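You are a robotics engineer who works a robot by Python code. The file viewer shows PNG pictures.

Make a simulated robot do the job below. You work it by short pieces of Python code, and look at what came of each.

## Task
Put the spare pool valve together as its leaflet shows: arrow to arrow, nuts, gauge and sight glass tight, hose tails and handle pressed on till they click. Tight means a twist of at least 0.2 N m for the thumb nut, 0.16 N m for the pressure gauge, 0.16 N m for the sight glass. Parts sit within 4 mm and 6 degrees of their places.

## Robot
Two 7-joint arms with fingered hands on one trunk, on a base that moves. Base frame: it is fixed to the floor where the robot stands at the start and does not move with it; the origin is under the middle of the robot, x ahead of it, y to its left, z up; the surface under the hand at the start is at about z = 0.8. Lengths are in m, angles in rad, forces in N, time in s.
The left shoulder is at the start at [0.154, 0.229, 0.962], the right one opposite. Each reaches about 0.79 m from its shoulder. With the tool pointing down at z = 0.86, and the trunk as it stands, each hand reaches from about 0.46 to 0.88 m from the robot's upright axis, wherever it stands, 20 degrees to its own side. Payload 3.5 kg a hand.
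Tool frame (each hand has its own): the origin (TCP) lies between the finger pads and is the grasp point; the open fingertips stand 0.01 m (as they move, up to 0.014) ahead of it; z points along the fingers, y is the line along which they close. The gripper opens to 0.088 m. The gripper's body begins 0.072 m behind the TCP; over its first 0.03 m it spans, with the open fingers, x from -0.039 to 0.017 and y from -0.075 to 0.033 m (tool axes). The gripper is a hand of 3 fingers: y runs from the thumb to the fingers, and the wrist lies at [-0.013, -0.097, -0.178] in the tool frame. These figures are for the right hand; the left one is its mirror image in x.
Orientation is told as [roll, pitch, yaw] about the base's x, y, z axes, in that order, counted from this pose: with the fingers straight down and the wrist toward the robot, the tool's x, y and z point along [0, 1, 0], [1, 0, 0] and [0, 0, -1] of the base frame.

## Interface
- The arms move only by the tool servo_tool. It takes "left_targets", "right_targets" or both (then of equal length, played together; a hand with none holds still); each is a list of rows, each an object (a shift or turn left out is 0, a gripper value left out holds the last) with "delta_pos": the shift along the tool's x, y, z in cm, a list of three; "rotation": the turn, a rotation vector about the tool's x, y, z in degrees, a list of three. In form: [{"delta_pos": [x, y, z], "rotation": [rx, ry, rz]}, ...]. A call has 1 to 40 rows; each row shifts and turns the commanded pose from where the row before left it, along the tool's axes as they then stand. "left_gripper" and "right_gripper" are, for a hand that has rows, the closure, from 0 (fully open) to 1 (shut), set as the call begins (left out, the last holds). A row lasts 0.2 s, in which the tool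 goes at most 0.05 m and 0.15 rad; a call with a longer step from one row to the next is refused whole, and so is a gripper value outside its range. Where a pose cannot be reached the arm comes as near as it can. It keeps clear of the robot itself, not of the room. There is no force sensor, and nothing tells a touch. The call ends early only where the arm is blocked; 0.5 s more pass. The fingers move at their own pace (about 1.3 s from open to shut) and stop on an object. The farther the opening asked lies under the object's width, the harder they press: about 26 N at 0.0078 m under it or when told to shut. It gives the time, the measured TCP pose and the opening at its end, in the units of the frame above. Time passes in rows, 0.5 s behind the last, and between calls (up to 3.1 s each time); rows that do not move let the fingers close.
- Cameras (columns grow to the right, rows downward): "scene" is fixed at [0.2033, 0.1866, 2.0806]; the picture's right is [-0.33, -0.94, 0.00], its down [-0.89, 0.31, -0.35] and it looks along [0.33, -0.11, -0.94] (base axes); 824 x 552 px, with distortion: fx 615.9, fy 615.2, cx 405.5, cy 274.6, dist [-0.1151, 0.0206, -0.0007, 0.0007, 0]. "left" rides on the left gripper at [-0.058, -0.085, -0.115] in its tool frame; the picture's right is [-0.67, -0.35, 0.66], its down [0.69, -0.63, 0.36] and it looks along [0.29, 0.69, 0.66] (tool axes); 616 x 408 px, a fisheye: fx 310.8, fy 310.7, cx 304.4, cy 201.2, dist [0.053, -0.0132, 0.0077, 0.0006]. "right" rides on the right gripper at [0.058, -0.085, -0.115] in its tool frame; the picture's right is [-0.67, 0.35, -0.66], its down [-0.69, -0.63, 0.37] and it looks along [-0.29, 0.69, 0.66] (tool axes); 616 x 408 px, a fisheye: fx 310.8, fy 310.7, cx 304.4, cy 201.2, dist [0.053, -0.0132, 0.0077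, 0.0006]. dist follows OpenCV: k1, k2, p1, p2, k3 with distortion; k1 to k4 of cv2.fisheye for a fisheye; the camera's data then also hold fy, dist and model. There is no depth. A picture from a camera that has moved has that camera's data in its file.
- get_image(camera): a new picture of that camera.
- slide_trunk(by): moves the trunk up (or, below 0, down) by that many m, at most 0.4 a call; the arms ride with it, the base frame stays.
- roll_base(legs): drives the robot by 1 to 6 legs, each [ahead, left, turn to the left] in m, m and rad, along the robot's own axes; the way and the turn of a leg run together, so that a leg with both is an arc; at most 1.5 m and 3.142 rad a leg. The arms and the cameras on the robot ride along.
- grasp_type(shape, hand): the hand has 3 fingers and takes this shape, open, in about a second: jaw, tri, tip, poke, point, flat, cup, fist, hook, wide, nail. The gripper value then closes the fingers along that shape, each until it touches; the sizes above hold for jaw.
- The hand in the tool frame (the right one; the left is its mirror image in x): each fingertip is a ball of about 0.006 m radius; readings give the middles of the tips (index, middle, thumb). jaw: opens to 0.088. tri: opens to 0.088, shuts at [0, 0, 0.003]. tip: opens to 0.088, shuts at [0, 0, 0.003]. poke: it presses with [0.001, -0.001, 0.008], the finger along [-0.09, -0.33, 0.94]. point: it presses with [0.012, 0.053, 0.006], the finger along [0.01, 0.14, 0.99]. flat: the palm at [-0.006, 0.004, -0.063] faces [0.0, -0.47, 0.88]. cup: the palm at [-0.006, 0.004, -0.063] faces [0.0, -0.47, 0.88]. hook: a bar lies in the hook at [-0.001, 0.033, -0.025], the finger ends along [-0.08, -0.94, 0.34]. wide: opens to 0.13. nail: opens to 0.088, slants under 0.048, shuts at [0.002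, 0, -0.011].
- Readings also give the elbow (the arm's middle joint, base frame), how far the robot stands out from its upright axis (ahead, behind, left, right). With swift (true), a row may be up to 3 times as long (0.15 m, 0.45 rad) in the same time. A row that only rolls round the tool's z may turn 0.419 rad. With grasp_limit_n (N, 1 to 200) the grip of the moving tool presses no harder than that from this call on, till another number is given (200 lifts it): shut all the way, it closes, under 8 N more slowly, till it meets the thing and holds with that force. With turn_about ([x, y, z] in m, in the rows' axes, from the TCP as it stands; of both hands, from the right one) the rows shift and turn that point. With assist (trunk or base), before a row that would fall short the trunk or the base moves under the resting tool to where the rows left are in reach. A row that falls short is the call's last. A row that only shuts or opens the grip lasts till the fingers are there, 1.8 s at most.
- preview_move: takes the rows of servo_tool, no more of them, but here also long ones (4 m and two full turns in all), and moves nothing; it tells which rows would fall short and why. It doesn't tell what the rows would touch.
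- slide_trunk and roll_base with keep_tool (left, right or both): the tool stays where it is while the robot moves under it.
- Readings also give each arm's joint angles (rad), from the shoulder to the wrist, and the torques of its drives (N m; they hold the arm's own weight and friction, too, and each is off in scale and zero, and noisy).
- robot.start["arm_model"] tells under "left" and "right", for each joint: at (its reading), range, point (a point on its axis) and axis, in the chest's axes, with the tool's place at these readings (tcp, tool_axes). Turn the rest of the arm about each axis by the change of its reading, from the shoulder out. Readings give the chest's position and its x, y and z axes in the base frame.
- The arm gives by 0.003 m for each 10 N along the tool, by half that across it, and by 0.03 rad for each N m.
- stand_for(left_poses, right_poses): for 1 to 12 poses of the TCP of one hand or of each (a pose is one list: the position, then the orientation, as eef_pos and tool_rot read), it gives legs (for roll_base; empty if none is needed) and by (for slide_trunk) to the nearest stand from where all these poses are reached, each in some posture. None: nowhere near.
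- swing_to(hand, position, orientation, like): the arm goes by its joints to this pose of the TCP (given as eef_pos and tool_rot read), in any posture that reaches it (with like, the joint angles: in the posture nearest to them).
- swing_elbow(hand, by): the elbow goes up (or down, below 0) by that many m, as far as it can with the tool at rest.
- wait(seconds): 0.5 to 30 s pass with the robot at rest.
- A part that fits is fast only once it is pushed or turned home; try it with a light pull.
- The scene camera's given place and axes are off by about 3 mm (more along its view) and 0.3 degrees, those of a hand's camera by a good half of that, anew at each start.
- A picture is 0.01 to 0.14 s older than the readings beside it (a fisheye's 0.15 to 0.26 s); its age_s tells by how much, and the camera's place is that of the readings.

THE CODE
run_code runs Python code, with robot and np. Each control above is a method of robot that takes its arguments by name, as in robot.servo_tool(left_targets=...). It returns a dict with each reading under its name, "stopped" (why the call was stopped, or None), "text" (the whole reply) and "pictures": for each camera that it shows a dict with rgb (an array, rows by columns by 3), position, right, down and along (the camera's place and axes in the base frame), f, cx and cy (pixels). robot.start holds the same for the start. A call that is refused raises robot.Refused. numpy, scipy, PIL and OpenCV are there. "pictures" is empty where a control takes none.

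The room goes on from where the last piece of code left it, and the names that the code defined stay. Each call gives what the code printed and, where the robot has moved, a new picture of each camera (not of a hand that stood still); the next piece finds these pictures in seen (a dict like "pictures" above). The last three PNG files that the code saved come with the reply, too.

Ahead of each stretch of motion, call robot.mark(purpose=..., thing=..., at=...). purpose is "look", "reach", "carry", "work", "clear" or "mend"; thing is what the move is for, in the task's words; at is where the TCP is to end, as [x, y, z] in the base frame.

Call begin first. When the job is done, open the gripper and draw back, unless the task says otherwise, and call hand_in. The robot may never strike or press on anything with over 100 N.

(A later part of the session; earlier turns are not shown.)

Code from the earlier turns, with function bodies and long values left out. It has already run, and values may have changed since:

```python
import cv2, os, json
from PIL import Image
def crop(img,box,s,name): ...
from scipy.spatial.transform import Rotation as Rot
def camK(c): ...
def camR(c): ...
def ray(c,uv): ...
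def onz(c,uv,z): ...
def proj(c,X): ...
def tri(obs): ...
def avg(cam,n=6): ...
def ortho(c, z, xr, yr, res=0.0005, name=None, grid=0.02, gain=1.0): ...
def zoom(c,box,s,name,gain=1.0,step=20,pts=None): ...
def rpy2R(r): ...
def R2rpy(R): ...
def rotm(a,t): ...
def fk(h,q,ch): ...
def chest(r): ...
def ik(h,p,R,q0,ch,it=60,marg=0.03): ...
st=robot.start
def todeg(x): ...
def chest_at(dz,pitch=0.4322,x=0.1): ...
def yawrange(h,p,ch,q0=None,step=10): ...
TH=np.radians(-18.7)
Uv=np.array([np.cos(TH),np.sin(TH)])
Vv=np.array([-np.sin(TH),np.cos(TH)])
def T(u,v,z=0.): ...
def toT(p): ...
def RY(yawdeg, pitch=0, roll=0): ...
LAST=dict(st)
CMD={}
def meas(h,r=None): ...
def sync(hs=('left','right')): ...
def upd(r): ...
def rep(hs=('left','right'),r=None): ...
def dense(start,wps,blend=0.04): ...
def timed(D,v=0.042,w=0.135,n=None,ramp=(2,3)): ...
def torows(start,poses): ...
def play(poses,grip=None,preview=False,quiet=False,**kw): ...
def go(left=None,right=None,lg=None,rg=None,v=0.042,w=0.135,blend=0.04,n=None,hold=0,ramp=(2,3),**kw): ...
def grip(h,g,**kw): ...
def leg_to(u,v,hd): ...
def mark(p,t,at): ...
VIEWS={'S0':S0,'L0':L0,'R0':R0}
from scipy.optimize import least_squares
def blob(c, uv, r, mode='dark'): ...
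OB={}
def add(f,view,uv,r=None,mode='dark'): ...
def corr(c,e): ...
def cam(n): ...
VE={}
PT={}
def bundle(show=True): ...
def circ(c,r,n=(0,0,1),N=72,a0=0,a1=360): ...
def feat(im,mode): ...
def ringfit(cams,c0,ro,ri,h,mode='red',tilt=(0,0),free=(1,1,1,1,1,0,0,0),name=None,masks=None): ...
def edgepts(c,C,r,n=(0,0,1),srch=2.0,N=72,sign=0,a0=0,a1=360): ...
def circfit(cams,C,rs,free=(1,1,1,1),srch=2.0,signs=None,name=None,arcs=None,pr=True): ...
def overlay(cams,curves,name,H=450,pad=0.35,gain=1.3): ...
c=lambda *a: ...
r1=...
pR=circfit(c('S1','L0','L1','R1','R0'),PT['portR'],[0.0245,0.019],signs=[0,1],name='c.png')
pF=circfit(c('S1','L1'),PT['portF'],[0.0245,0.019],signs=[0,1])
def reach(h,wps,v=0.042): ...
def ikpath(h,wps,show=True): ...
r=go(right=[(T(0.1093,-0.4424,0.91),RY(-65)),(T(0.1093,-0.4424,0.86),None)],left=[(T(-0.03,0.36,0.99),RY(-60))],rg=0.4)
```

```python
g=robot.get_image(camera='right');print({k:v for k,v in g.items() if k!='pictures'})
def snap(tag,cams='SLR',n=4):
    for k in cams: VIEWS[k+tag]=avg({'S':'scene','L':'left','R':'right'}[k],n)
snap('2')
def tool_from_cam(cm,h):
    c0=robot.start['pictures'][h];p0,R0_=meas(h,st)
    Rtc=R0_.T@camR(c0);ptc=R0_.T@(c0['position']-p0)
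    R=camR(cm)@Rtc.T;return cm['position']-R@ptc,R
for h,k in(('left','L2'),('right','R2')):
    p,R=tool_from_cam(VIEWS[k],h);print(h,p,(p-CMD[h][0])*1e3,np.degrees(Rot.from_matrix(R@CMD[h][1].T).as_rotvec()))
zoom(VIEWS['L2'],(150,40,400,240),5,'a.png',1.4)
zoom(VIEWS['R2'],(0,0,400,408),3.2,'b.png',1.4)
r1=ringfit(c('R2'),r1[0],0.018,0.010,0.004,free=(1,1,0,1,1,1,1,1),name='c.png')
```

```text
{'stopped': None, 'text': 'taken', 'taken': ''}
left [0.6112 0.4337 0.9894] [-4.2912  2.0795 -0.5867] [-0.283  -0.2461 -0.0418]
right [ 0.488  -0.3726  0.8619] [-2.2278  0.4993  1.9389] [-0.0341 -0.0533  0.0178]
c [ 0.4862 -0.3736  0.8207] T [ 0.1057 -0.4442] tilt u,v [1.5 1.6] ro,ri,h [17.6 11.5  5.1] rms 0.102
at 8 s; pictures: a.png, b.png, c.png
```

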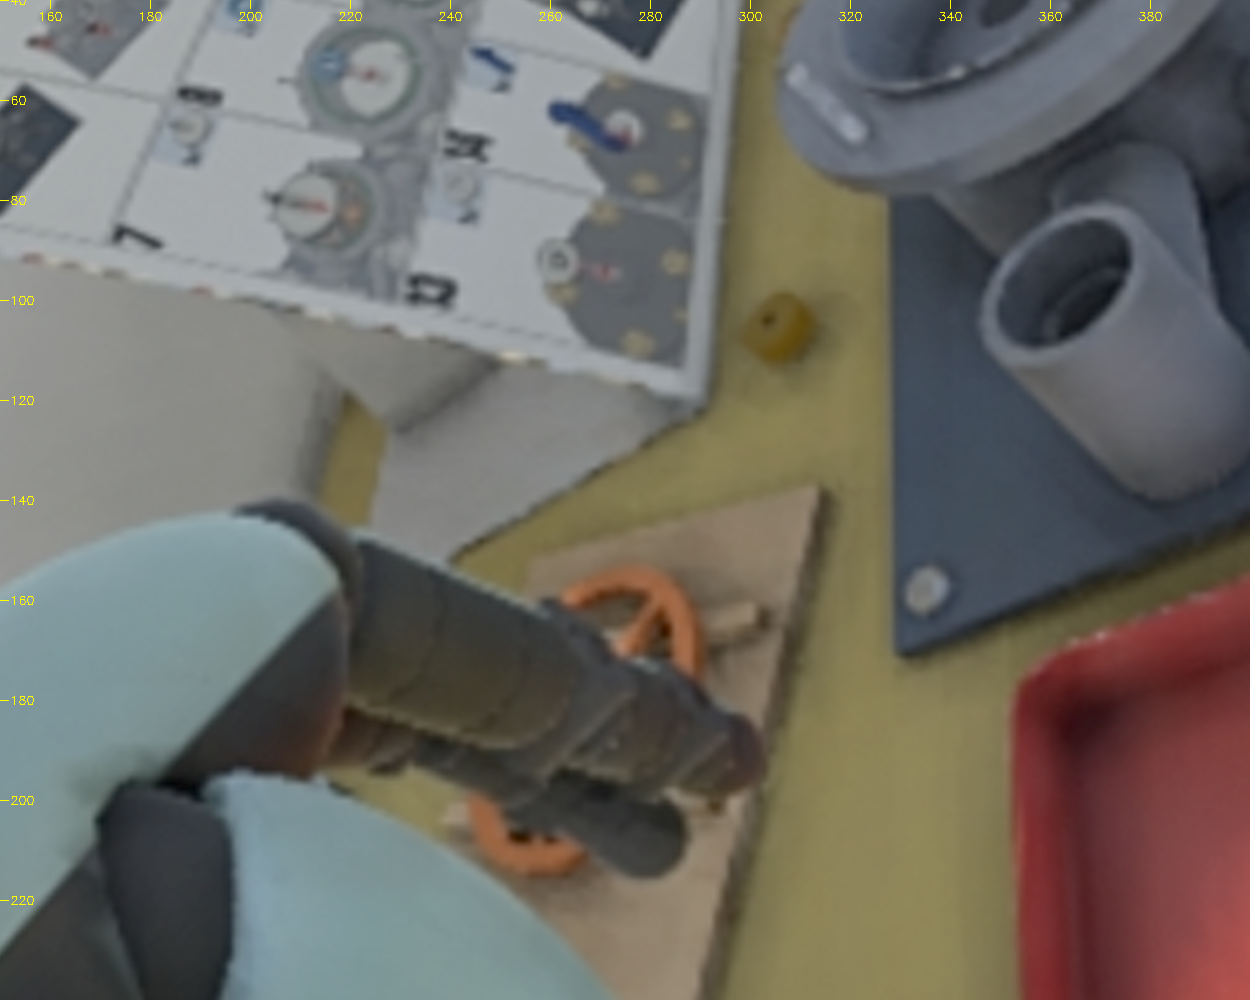

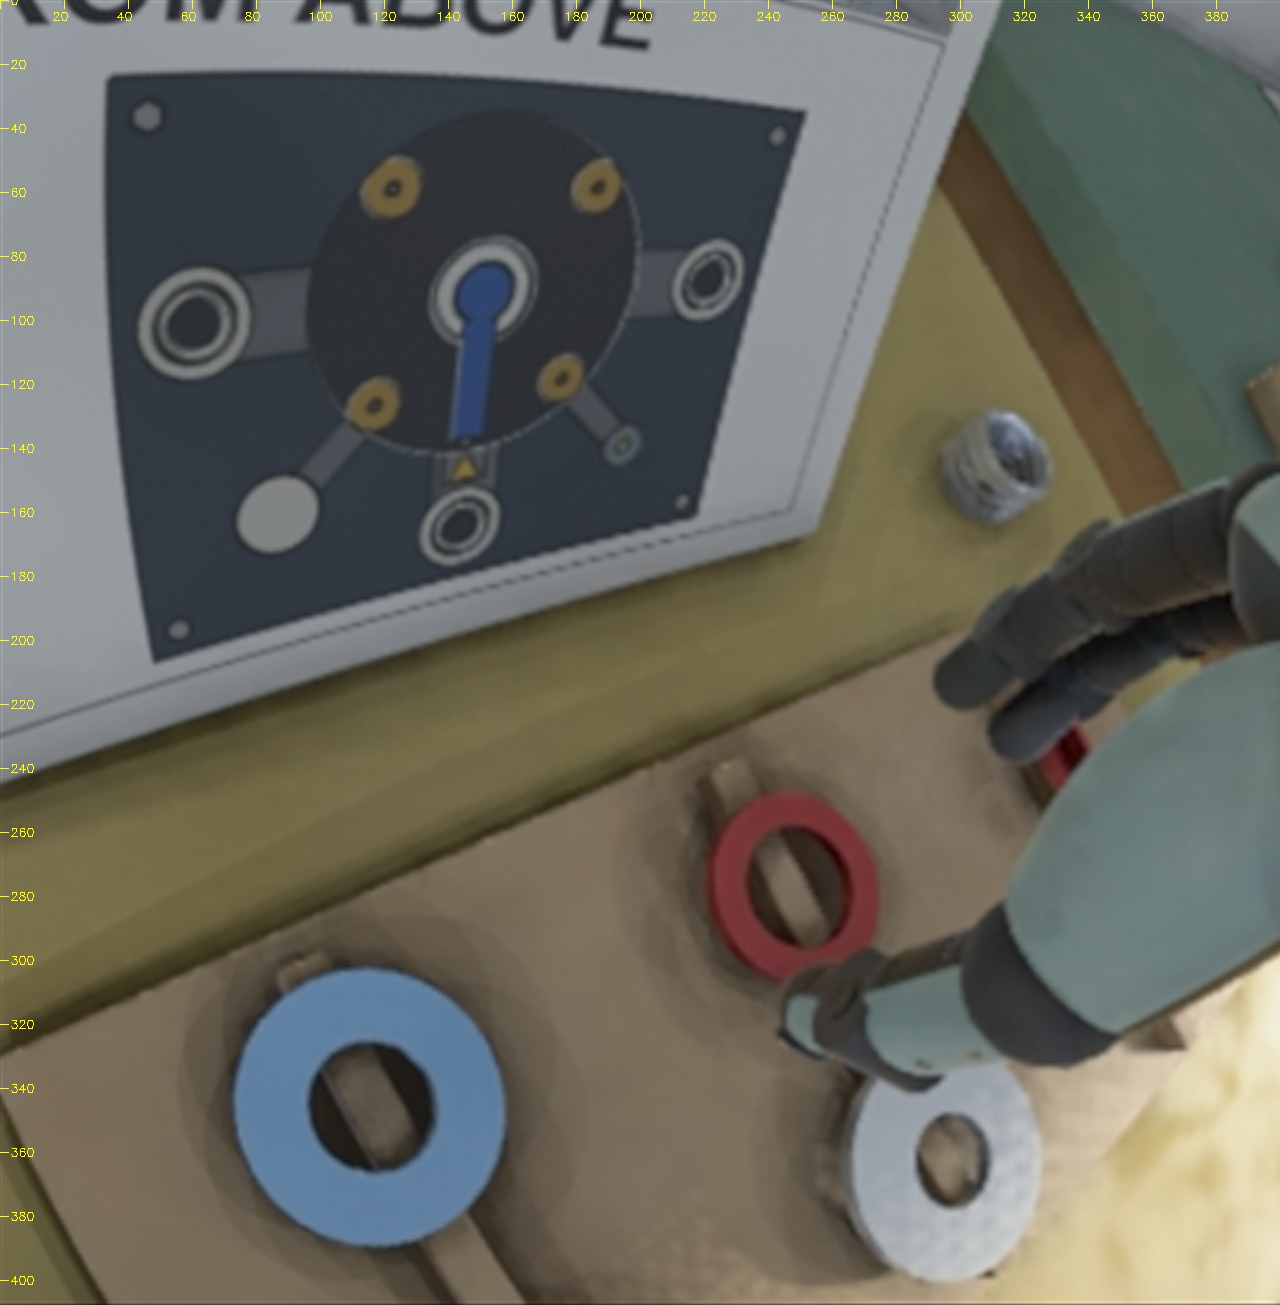

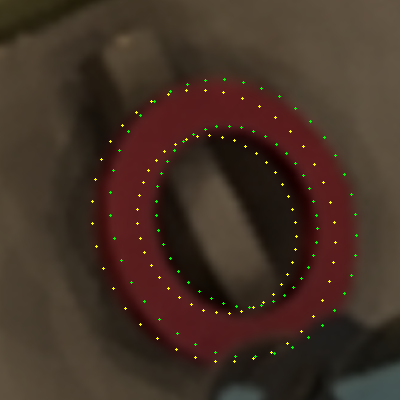

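```python
add('blue1','R2',(115.5,346),42,'blue')
add('leafBR','R2',(255.5,165))
add('nutA','L2',(303.7,104),1.3);add('boltFL','L2',(335.3,158),4.3,'bright')
add('nutA','S1',(0,0)) ; OB['nutA'].pop('S1'); add('nutA','S2',(395.5,268.5),1.1)
zoom(VIEWS['L2'],(280,0,616,200),4,'a.png',1.4)
zoom(VIEWS['S2'],(310,255,500,425),7,'b.png',1.3)
for f in['blue1','leafBR']:print(f,proj(cam('R2'),PT[f]),OB[f]['R2'])
for f in['nutA','boltFL']:print(f,proj(cam('L2'),PT[f]),OB[f]['L2'])
print(proj(cam('S2'),PT['nutA']),OB['nutA']['S2'])
for v in [('S1','R0','R1','L1'),('R2',),('S1','R0','R1','L1','R2')]:
    b1=circfit(c(*v),PT['blue1']+[0,0,0.001],[0.021],free=(1,1,len(v)>1,1),srch=3 if len(v)>1 else 9)
b1=circfit(c('R2'),PT['blue1']+[-0.003,0,0.001],[0.021,0.0098],free=(1,1,0,1),srch=5,name='c.png')
print(toT(onz(cam('L2'),(228,127),0.803)),toT(onz(cam('L2'),(213,140),0.8)))
```

```text
blue1 [109.076  340.1003] [115.4294 345.9675]
leafBR [250.3943 161.0946] [255.5 165. ]
nutA [302.4215 104.7052] [303.6383 103.8902]
boltFL [333.6545 159.7293] [335.218  157.7831]
[395.7616 268.4971] [395.4874 268.3985]
c [ 0.5209 -0.293   0.8231] T [ 0.1127 -0.3567] r [20.1] med 0.17 286
c [ 0.5167 -0.2935  0.8222] T [ 0.1089 -0.3585] r [20.1] med 0.08 72
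c [ 0.5208 -0.293   0.8232] T [ 0.1126 -0.3567] r [20.1] med 0.19 308
c [ 0.5167 -0.2935  0.8222] T [ 0.1089 -0.3585] r [20.1  9.6] med 0.09 144
[ 0.4088 -0.0965  0.803 ] [ 0.4786 -0.0934  0.8   ]
at 8 s; pictures: a.png, b.png, c.png
```

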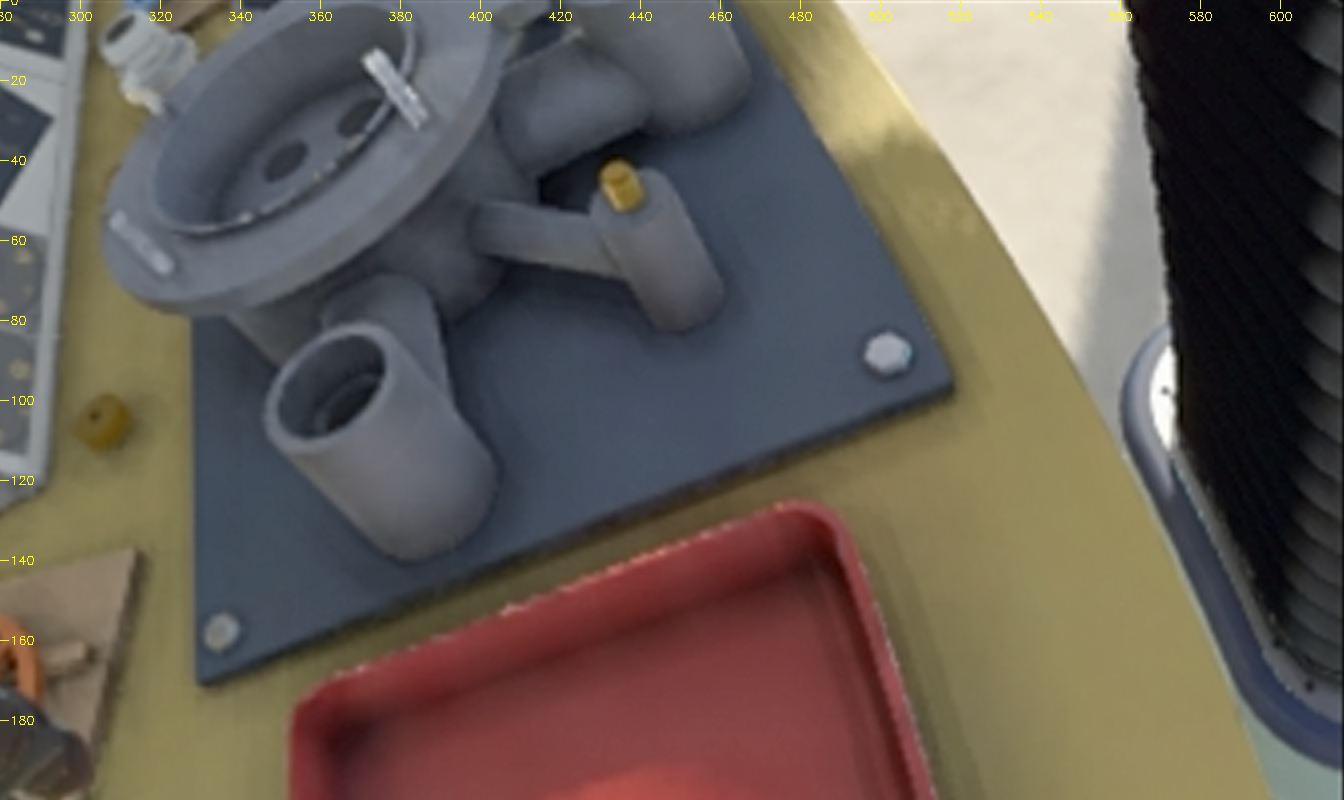

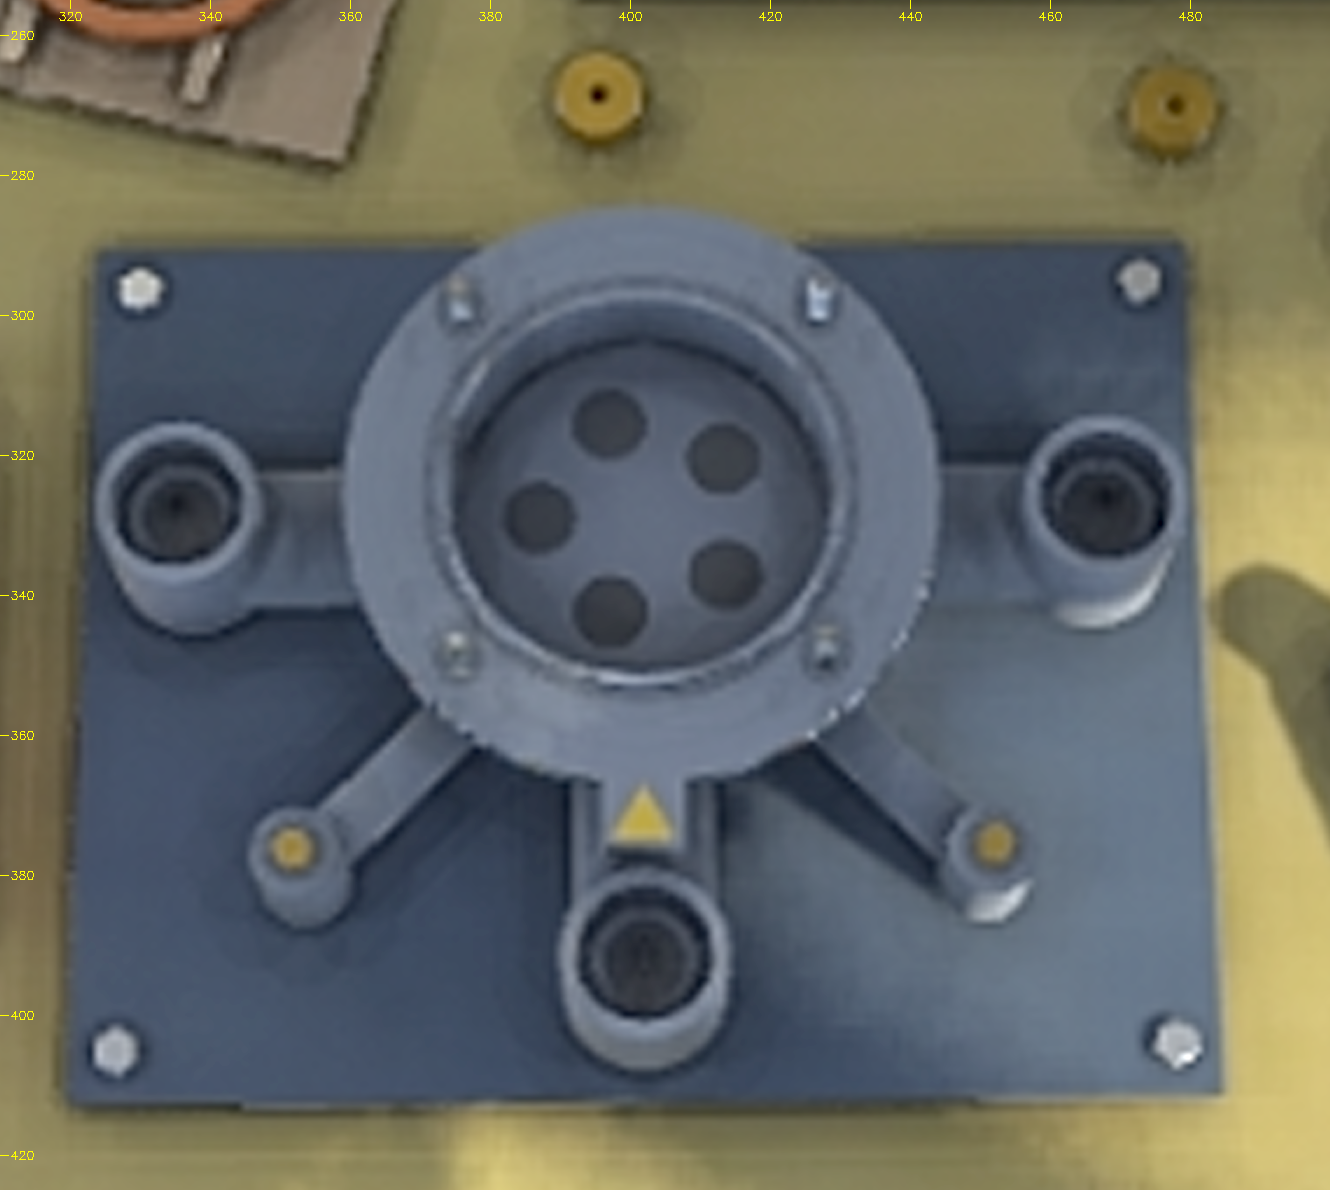

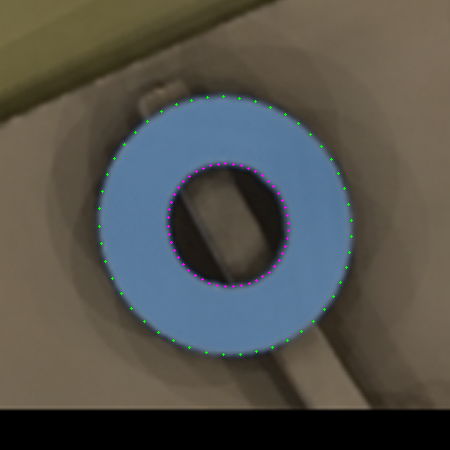

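```python
def addc(f,view,C,rs,srch=3,signs=None,arc=None):
    cm=cam(view);x=circfit([cm],C,rs,free=(1,1,0,1),srch=srch,signs=signs,arcs=[arc],pr=False)
    OB.setdefault(f,{})[view]=proj(cm,x[:3]);print(f,view,((x[:3]-C)*1e3).round(1),(x[3:]*1e3).round(1))
def corner(f,view,uv,w=3):
    g=cv2.cvtColor(VIEWS[view]['rgb'],cv2.COLOR_RGB2GRAY).astype('f')
    p=cv2.cornerSubPix(g,np.array([[uv]],'f'),(w,w),(-1,-1),(3,30,0.01))[0,0]
    if np.linalg.norm(p-uv)>1.5:print('shift',f,view,uv,p)
    OB.setdefault(f,{})[view]=p.astype(float)
for v,l in {'R2':[(33.5,24),(252,35),(48,207),(218,161)],'R1':[(270.5,123),(311.8,167),(237,155),(278.3,196)],'R0':[(242,212),(283,278),(198,240.5),(237.5,301.5)],'S1':[(563.5,217.5),(613.5,217.5),(558,248.5),(605.5,248.3)]}.items():
    for i,p in enumerate(l):corner('fa%d'%i,v,p)
corner('fa0','L1',(491,22.5));corner('fa2','L1',(519,60));corner('fa3','L1',(551.5,23))
OB['blue1']={};OB['blue2']={};OB['portR']={};OB['portF']={}
for v in['S1','R0','R1','L1']:
    addc('blue1',v,np.r_[0.5209,-0.293,0.823],[0.02,0.0096]);addc('blue2',v,np.r_[0.4573,-0.2726,0.823],[0.02,0.0096])
addc('blue1','R2',np.r_[0.5167,-0.2935,0.823],[0.02,0.0096])
for v in['S2','L0','L1','R1']:addc('portR',v,pR[:3],[0.0241,0.0191],2,[0,1])
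for v in['S2','L1']:addc('portF',v,pF[:3],[0.0241,0.0191],2,[0,1])
addc('portL','S2',T(-0.001,0.1335,0.871),[0.0241,0.0191],2,[0,1]);addc('portL','L2',onz(cam('L2'),(362,96),0.871),[0.0241,0.0191],2,[0,1])
for f,l in {'boltNL':[('S2',326.6,405.2,3),('L2',502,88.5,5.5)],'boltNR':[('S2',478,403.6,3)]}.items():
    for vw,u,v,r in l:add(f,vw,(u,v),r,'bright')
add('gstud','S2',(351.6,376.2),2.5,'yellow');add('gstud','L1',(421.3,394.4));add('gstud','L2',(434.2,42.5))
add('h0','S2',(397.1,342.4),5.2);add('h0','L0',(465,340));add('h0','L1',(451.9,306.3))
add('h1','S2',(413.6,337),5.2);add('h1','L0',(488.6,322.8));add('h1','L1',(467.2,283))
add('h2','S2',(413.3,320.4),5.2);add('h2','L0',(480,295.5));add('h2','L1',(451,262.6))
add('h3','S2',(397,315.6),5.2);add('h4','S2',(387.1,329),5.2)
bundle()
```

```text
shift fa0 L1 (491, 22.5) [489.4484  20.9994]
blue1 S1 [0.3 0.1 0. ] [20.1  9.5]
blue2 S1 [-0.2  0.4  0. ] [20.2  9.3]
blue1 R0 [-0. -0.  0.] [20.2  9.2]
blue2 R0 [-0.4  0.   0. ] [20.2  9.2]
blue1 R1 [-0.2  0.2  0. ] [20.2  9.4]
blue2 R1 [-0.8  0.1  0. ] [20.3  9. ]
blue1 L1 [ 0.2 -0.1  0. ] [20.1  9.4]
blue2 L1 [-0.3  0.2  0. ] [20.2  9.6]
blue1 R2 [0.1 0.1 0. ] [20.   9.5]
portR S2 [0.2 0.1 0. ] [24.  19.2]
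portR L0 [-0.1  0.2  0. ] [24.1 19.2]
portR L1 [-0.1 -0.2  0. ] [23.9 19.1]
portR R1 [0.2 0.1 0. ] [24. 19.]
portF S2 [0.5 0.3 0. ] [23.9 19.2]
portF L1 [-0.2 -0.1  0. ] [24.1 19.2]
portL S2 [-1.2 -1.3  0. ] [23.9 19.2]
portL L2 [-0.2  1.2  0. ] [24.  19.2]
big shift h0 S2 (397.1, 342.4) [395.919  344.3118]
S [ 2.4 -1.   3.2] [-0.04  0.09  0.19]
L [1.2 2.2 0.5] [-0.14  0.27  0.13]
R [ 0.1 -2.  -4. ] [-0.18 -0.04 -0.16]
L0 [-0.3 -0.1  0.1] [ 0.03 -0.08  0.02] rms 0.28
L1 [ 0.4  0.2 -0.2] [-0.07  0.17  0.01] rms 0.2
L2 [-0.  -0.   0.1] [ 0.01 -0.02  0.  ] rms 0.05
R0 [ 0.2 -0.  -0.1] [ 0.04  0.03 -0.04] rms 0.12
R1 [-0.1 -0.  -0. ] [-0.02  0.04 -0.04] rms 0.13
R2 [-0.1 -0.1 -0. ] [-0.06 -0.08  0.04] rms 0.1
nutA      [0.6664 0.0442 0.8144] [0.1424 0.0093] {'L0': 0.1, 'R0': 0.1, 'L1': 0.1, 'R1': 0.1, 'L2': 0.1, 'S2': 0.1}
nutB      [ 0.6024 -0.1244  0.8152] [ 0.1359 -0.1709] {'S1': 0.3, 'L0': 0.1, 'R0': 0.2, 'L1': 0.0, 'R1': 0.2}
nutC      [ 0.4711 -0.1714  0.816 ] [ 0.0266 -0.2575] {'S1': 0.1, 'R0': 0.2, 'L1': 0.1, 'R1': 0.0}
nutD      [0.9125 0.0117 0.8146] [0.386  0.0575] {'S1': 0.0, 'L1': 0.0}
lidFL     [ 0.362  -0.2462  0.8114] [-0.0528 -0.3633] {'S1': 0.1, 'R0': 0.1, 'R1': 0.1}
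lidFR     [ 0.3288 -0.3449  0.8094] [-0.0526 -0.4674] {'S1': 0.2, 'R1': 0.1}
lidNL     [ 0.2638 -0.2126  0.8122] [-0.1566 -0.363 ] {'S1': 0.1, 'R1': 0.1}
lidNR     [ 0.2306 -0.3098  0.8141] [-0.1568 -0.4656] {'S1': 0.0, 'R1': 0.0}
lidhole   [ 0.296  -0.2779  0.8277] [-0.1052 -0.4145] {'S1': 0.0, 'R1': 0.0}
h3        [0.553  0.0797 0.8512] [0.0236 0.0066] {'L0': 0.1, 'L1': 0.0, 'S2': 0.1}
h4        [0.5328 0.1089 0.8492] [-0.0049  0.0278] {'L0': 0.2, 'L1': 0.1, 'S2': 0.2}
arrow     [0.4306 0.1113 0.8831] [-0.1024 -0.0027] {'S1': 0.1, 'L0': 0.1, 'L1': 0.1}
lidarrow  [ 0.228  -0.2548  0.8134] [-0.1769 -0.4145] {'S1': 0.1, 'R1': 0.1}
blue1     [ 0.5186 -0.2914  0.822 ] [ 0.1101 -0.3559] {'S1': 0.0, 'R0': 0.1, 'R1': 0.1, 'L1': 0.2, 'R2': 0.1}
blue2     [ 0.4545 -0.271   0.822 ] [ 0.0428 -0.3572] {'S1': 0.2, 'R0': 0.0, 'R1': 0.1, 'L1': 0.1}
boltFR    [ 0.5527 -0.0942  0.813 ] [ 0.0791 -0.1582] {'S1': 0.3, 'L0': 0.3, 'R0': 0.2, 'L1': 0.4, 'R1': 0.1}
boltFL    [0.6536 0.1995 0.8108] [0.0805 0.1523] {'S1': 0.1, 'L0': 0.0, 'L2': 0.0}
leafBL    [0.707  0.0395 0.8035] [0.1824 0.0179] {'L0': 0.4, 'R0': 0.3, 'L1': 0.4, 'R1': 0.4}
leafBR    [ 0.5345 -0.4496  0.8086] [ 0.1758 -0.5006] {'S1': 0.5, 'R1': 0.4, 'L1': 0.7, 'R2': 0.2}
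tail1     [ 0.5464 -0.1919  0.8504] [ 0.1045 -0.2527] {'S1': 0.4, 'L0': 0.8, 'R0': 0.3, 'L1': 0.3, 'R1': 0.2}
portR     [ 0.4787 -0.0476  0.872 ] [-0.0059 -0.1377] {'S2': 0.1, 'L0': 0.1, 'L1': 0.1, 'R1': 0.2}
portF     [0.3974 0.1226 0.8718] [-0.1376 -0.0026] {'S2': 0.0, 'L1': 0.0}
spider    [0.7824 0.1522 0.8161] [0.2177 0.1488] {'S1': 0.4, 'L0': 1.1, 'L1': 0.2}
sgstud    [0.3953 0.0179 0.8622] [-0.106  -0.1025] {'S1': 0.1, 'L0': 0.2, 'L1': 0.3}
fa0       [ 0.63   -0.3265  0.8921] [ 0.2268 -0.3534] {'R2': 0.2, 'R1': 0.3, 'R0': 0.1, 'S1': 0.6, 'L1': 0.5}
fa1       [ 0.5931 -0.4275  0.8931] [ 0.2242 -0.4609] {'R2': 0.2, 'R1': 0.3, 'R0': 0.3, 'S1': 0.2}
fa2       [ 0.5894 -0.3116  0.819 ] [ 0.1836 -0.3523] {'R2': 0.1, 'R1': 0.1, 'R0': 0.0, 'S1': 0.4, 'L1': 0.0}
fa3       [ 0.5535 -0.4141  0.8198] [ 0.1825 -0.461 ] {'R2': 0.1, 'R1': 0.1, 'R0': 0.1, 'S1': 0.1, 'L1': 0.2}
portL     [0.5667 0.2077 0.8703] [-0.0045  0.1322] {'S2': 0.1, 'L2': 0.1}
boltNL    [0.4304 0.2757 0.8112] [-0.1553  0.153 ] {'S2': 0.2, 'L2': 0.1}
gstud     [0.4595 0.2066 0.8657] [-0.1057  0.0968] {'S2': 0.2, 'L1': 0.2, 'L2': 0.1}
h0        [0.4994 0.0991 0.8451] [-0.0334  0.0078] {'S2': 1.6, 'L0': 0.2, 'L1': 0.6}
h1        [0.4977 0.0627 0.8505] [-0.0233 -0.0272] {'S2': 0.3, 'L0': 0.1, 'L1': 0.2}
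h2        [0.5315 0.0511 0.8499] [ 0.0124 -0.0274] {'S2': 0.2, 'L0': 0.0, 'L1': 0.1}
at 8 s; pictures: none, as the robot has not moved
```

```python
OB['h0'].pop('S2')
def vtool(n):
    h={'L':'left','R':'right'}[n[0]];cm=corr(VIEWS[n],VE.get(n,np.zeros(6)));return tool_from_cam(cm,h)
def tipcurves(n,tips,r=0.006):
    p,R=vtool(n);cm=cam(n);o=[]
    for t in tips:
        X=p+R@np.array(t);o.append(circ(X,r,X-cm['position']+[1e-6,0,0],36))
    return o
overlay(c('R2'),tipcurves('R2',LAST['right_fingertips']),'a.png',900,0.2,1.6)
overlay(c('L2'),tipcurves('L2',LAST['left_fingertips']),'b.png',900,0.2,1.6)
r1=ringfit(c('S1','R0','R1','L1','R2'),r1[0],0.0176,0.0115,0.005,free=(1,1,1,1,1,1,1,1))
r1b=ringfit(c('R2'),r1[0],0.0176,0.0115,0.005,free=(1,1,0,0,0,1,1,1))
x=circfit(c('R2'),r1[0]+[0,0,0.002],[0.017,0.011],free=(1,1,0,1),srch=2,name='c.png')
print(vtool('R2')[0],toT(vtool('R2')[0]))
```

```text
c [ 0.4877 -0.3719  0.8199] T [ 0.1065 -0.4421] tilt u,v [0.  1.2] ro,ri,h [18.2 11.1  3.9] rms 0.114
c [ 0.4877 -0.372   0.8199] T [ 0.1066 -0.4421] tilt u,v [0. 0.] ro,ri,h [17.8 11.8  5.4] rms 0.107
c [ 0.4874 -0.3716  0.8219] T [ 0.1062 -0.4419] r [18.3 11.8] med 0.16 133
[ 0.4882 -0.3723  0.8617] [ 0.1071 -0.4423  0.8617]
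at 8 s; pictures: a.png, b.png, c.png
```

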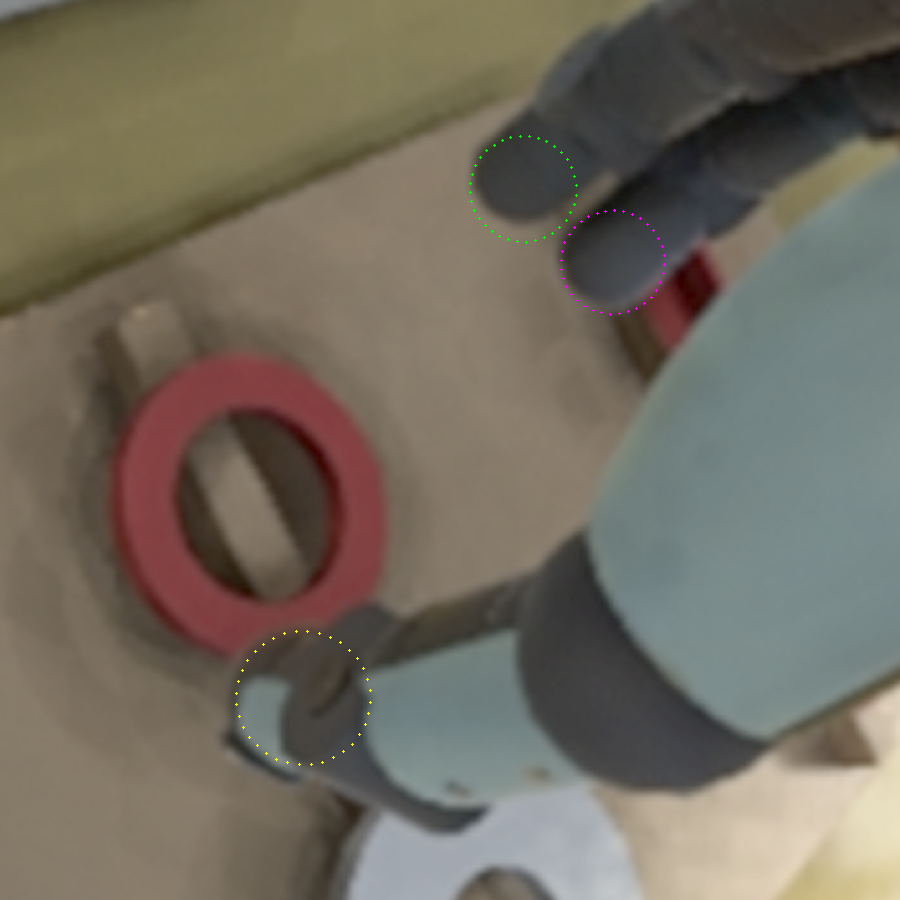

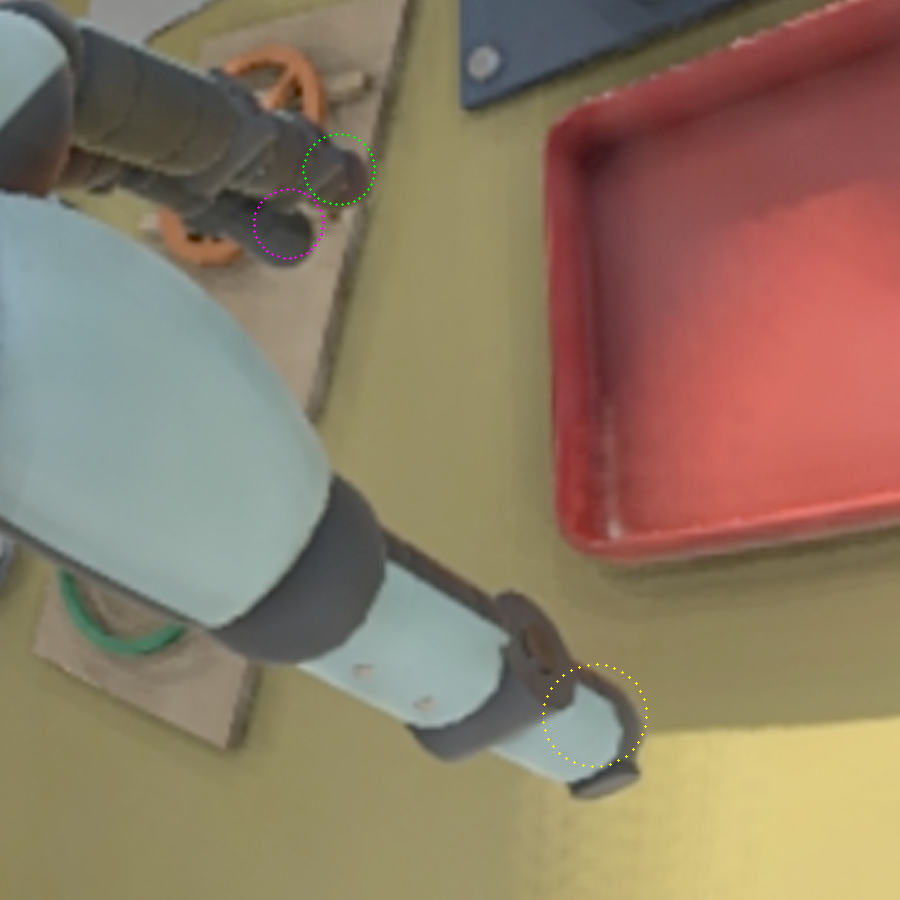

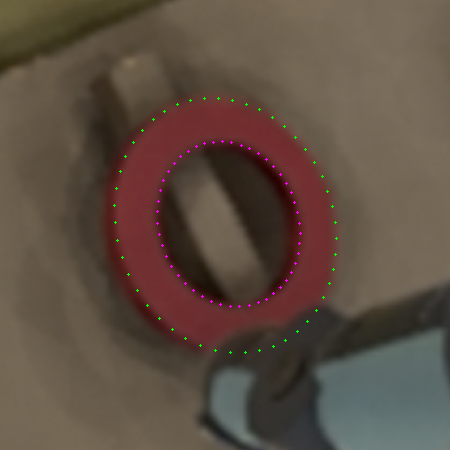

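```python
def now(h):
    cm=robot.get_image(camera=h)['pictures'][h];return tool_from_cam(cm,h)
def resync(*hs):
    for h in hs: CMD[h]=now(h)
def at(pt,R,off):  # TCP so that tool-frame point off is at pt
    return np.array(pt)-R@np.array(off)
def state(h):
    p,R=now(h);e=np.degrees(R2rpy(R));e[2]-=np.degrees(TH);print(h,'now',p,'T',toT(p)[:2],e.round(2),'dev',((p-CMD[h][0])*1e3).round(1));return p,R
resync('right')
R=RY(-65);g=at([0.4876,-0.3719,0.820],R,[-0.001,0.0,0.004])
mark('reach','red sealing ring',g)
go(right=[(g,R)],rg=0.45,v=0.02)
state('right')
grip('right',1.0,grasp_limit_n=8)
state('right')
```

```text
t 9.3 stopped None
right p [ 0.491  -0.369   0.8235] T [ 0.1088 -0.4383] rpyT [  0.   -0.2 -64.8] dev mm [ 2.4  2.8 -0.5] deg [-0.17 -0.02  0.16] w 0.0476
   q [ 1.466  0.902 -1.168  1.08   1.417 -1.836  2.232] elb [0.179, -0.2832, 1.0342] tau [16.54, 6.32, 7.49, 0.49, -0.49, -0.16, 0.0]
right now [ 0.4907 -0.3706  0.8237] T [ 0.109  -0.4398] [ -0.05   0.06 -64.92] dev [ 2.1  1.2 -0.3]
t 10.6 stopped None
right p [ 0.491  -0.3688  0.824 ] T [ 0.1087 -0.4381] rpyT [  0.   -0.2 -64.8] dev mm [2.4 3.  0. ] deg [-0.17 -0.02  0.16] w 0.0309
   q [ 1.468  0.902 -1.166  1.082  1.417 -1.836  2.232] elb [0.1798, -0.2894, 1.0359] tau [16.1, 6.22, 7.42, 0.31, -0.4, -0.31, -0.01]
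tips [[0.0049, 0.0207, 0.0027], [-0.0087, 0.0212, 0.0028], [0.0004, -0.0199, 0.0013]]
right now [ 0.4909 -0.3706  0.8243] T [ 0.1092 -0.4398] [  0.03  -0.03 -64.97] dev [2.3 1.2 0.3]
at 11 s; pictures: scene, right
```

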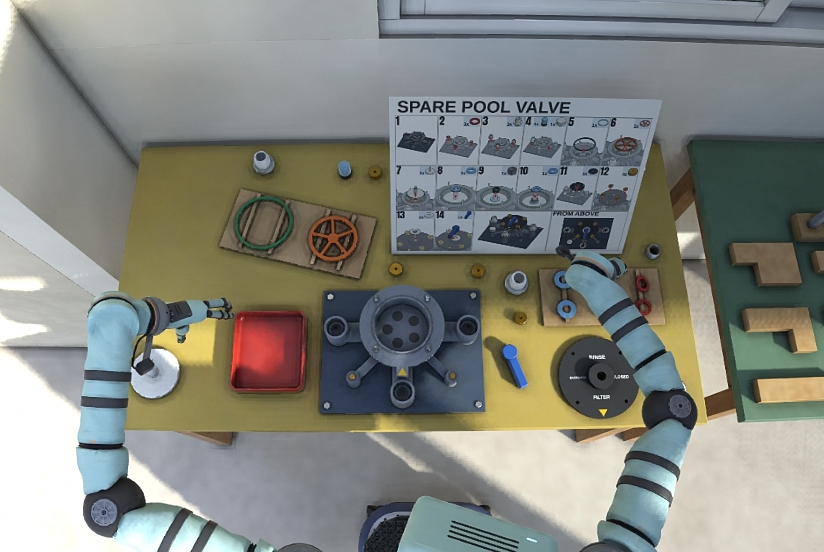

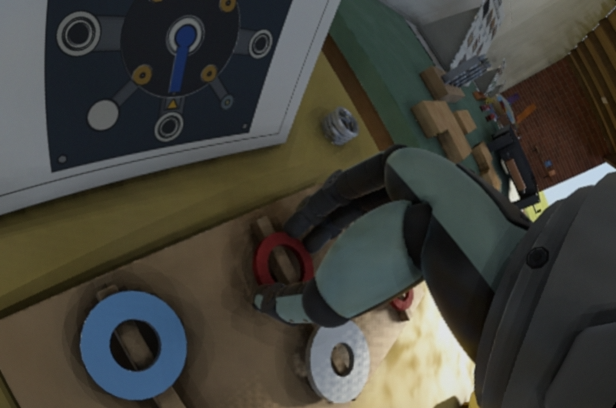

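```python
snap('3','R')
addc('blue1','R3',PT['blue1'],[0.02,0.0096],6)
for i in(2,3):corner('fa%d'%i,'R3',proj(cam('R3'),PT['fa%d'%i]),5)
bundle(False)
def handmask(n):
    im=VIEWS[n]['rgb'].astype(float)
    return None
x=circfit(c('R3'),np.r_[0.489,-0.371,0.822],[0.018,0.0118],free=(1,1,0,1),srch=3,name='c.png')
overlay(c('R3'),tipcurves('R3',LAST['right_fingertips'])+[circ(x[:3],0.018),circ(x[:3],0.0118)],'a.png',900,0.3,1.8)
p,R=vtool('R3');print(R.T@(x[:3]-p))
```

```text
blue1 R3 [ 2.8 -0.3  0. ] [20.   9.6]
shift fa2 R3 [ 54.0711 176.2666] [ 51.231  172.2911]
shift fa3 R3 [252.3731 134.0883] [248.2241 132.7389]
S [ 2.2 -1.   2.5] [-0.03  0.09  0.18]
L [1.4 2.  0.5] [-0.16  0.24  0.15]
R [ 0.6 -1.3 -3.7] [-0.12 -0.08 -0.13]
L0 [-0.3 -0.1  0.1] [ 0.04 -0.08  0.01] rms 0.27
L1 [ 0.4  0.2 -0.2] [-0.07  0.16  0.02] rms 0.18
L2 [-0.   0.   0.1] [-0.01 -0.02  0.  ] rms 0.04
R0 [ 0.2 -0.  -0.1] [ 0.03  0.03 -0.04] rms 0.12
R1 [-0.1 -0.   0. ] [-0.04  0.03 -0.04] rms 0.14
R2 [-0.9 -0.7  0.3] [-0.02 -0.17  0.11] rms 0.2
R3 [ 0.8  0.6 -0.3] [-0.    0.09 -0.06] rms 0.23
c [ 0.4894 -0.3691  0.822 ] T [ 0.1073 -0.4389] r [16.9 10.9] med 0.5 91
[-0.0002 -0.0014  0.0031]
at 11 s; pictures: c.png, a.png
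```

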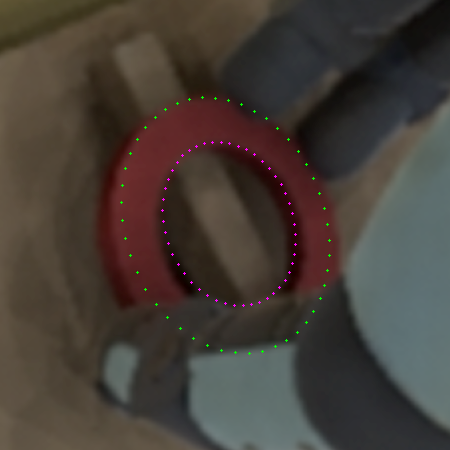

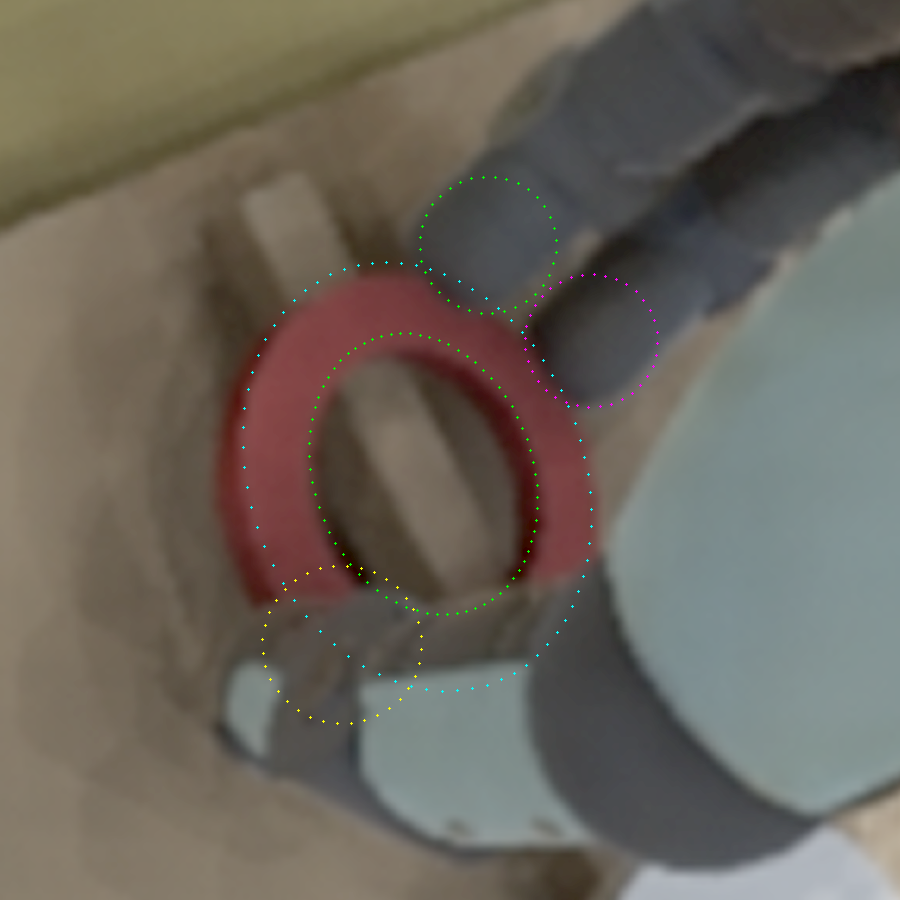

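```python
def base_now(h):  # blend of reading and camera pose as the start of the next move
    p,R=now(h);p2,R2=meas(h);Rm=Rot.from_rotvec(0.5*Rot.from_matrix(R2@R.T).as_rotvec()).as_matrix()@R
    return (p+p2)/2,Rm
def resync(*hs):
    for h in hs: CMD[h]=base_now(h)
resync('right')
R=RY(-30);g=at(np.r_[PT['portR'][:2],0.889],R,[-0.0005,-0.0005,0.005])
mark('carry','red sealing ring',g-[0,0,0.013])
p0=CMD['right'][0]
go(right=[(p0+[0,0,0.085],None),(g+[0,0,0.025],R),(g,R)])
state('right');print(LAST['right_fingertips'])
```

```text
t 13.7 stopped None
right p [ 0.4806 -0.0484  0.8984] T [-0.0039 -0.1379] rpyT [  0.    0.1 -30.2] dev mm [ 0.9 -0.8  4.4] deg [ 0.09  0.08 -0.17] w 0.0219
   q [ 1.73   0.677 -1.26   1.716  1.763 -2.224  2.646] elb [0.238, -0.2222, 1.0822] tau [15.02, 3.58, 9.08, -0.13, -0.47, -0.21, -0.09]
right now [ 0.4782 -0.049   0.8984] T [-0.006  -0.1393] [ -0.06   0.2  -30.32] dev [-1.6 -1.4  4.4]
[[0.005, 0.0144, 0.0027], [-0.0101, 0.0179, 0.004], [0.0006, -0.0174, 0.0015]]
at 14 s; pictures: scene, right
```

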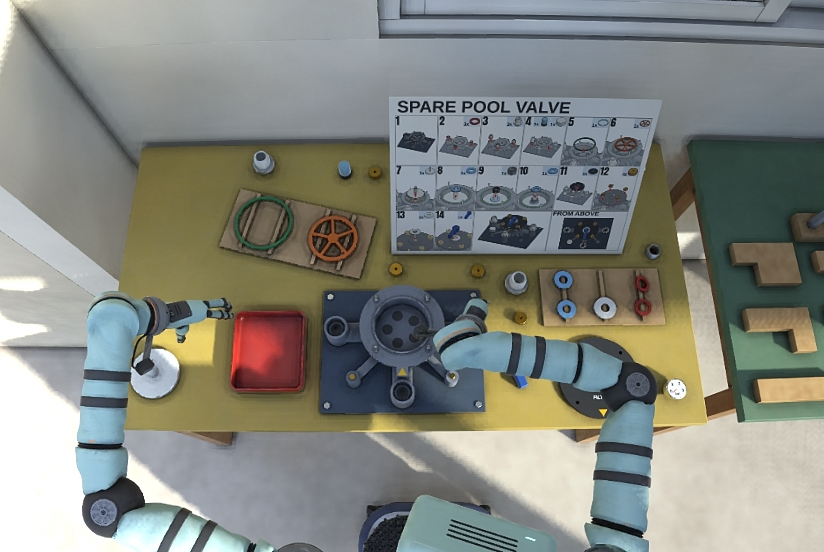

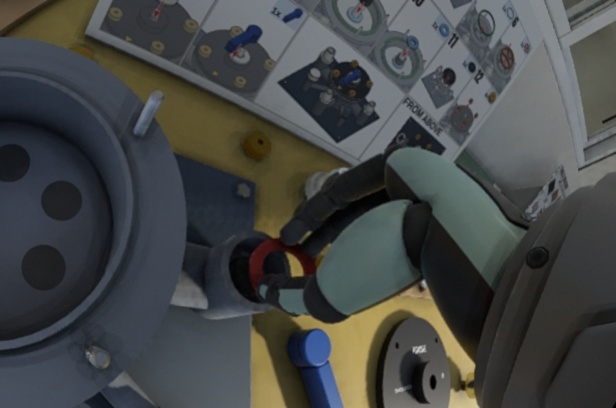

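```python
snap('4','SLR')
zoom(VIEWS['R4'],(190,190,360,340),7,'a.png',2.0,10)
zoom(VIEWS['L4'],(290,0,400,70),10,'b.png',1.5,10)
zoom(VIEWS['S4'],(440,290,510,360),12,'c.png',1.3,10)
```

```text
at 14 s; pictures: a.png, b.png, c.png
```

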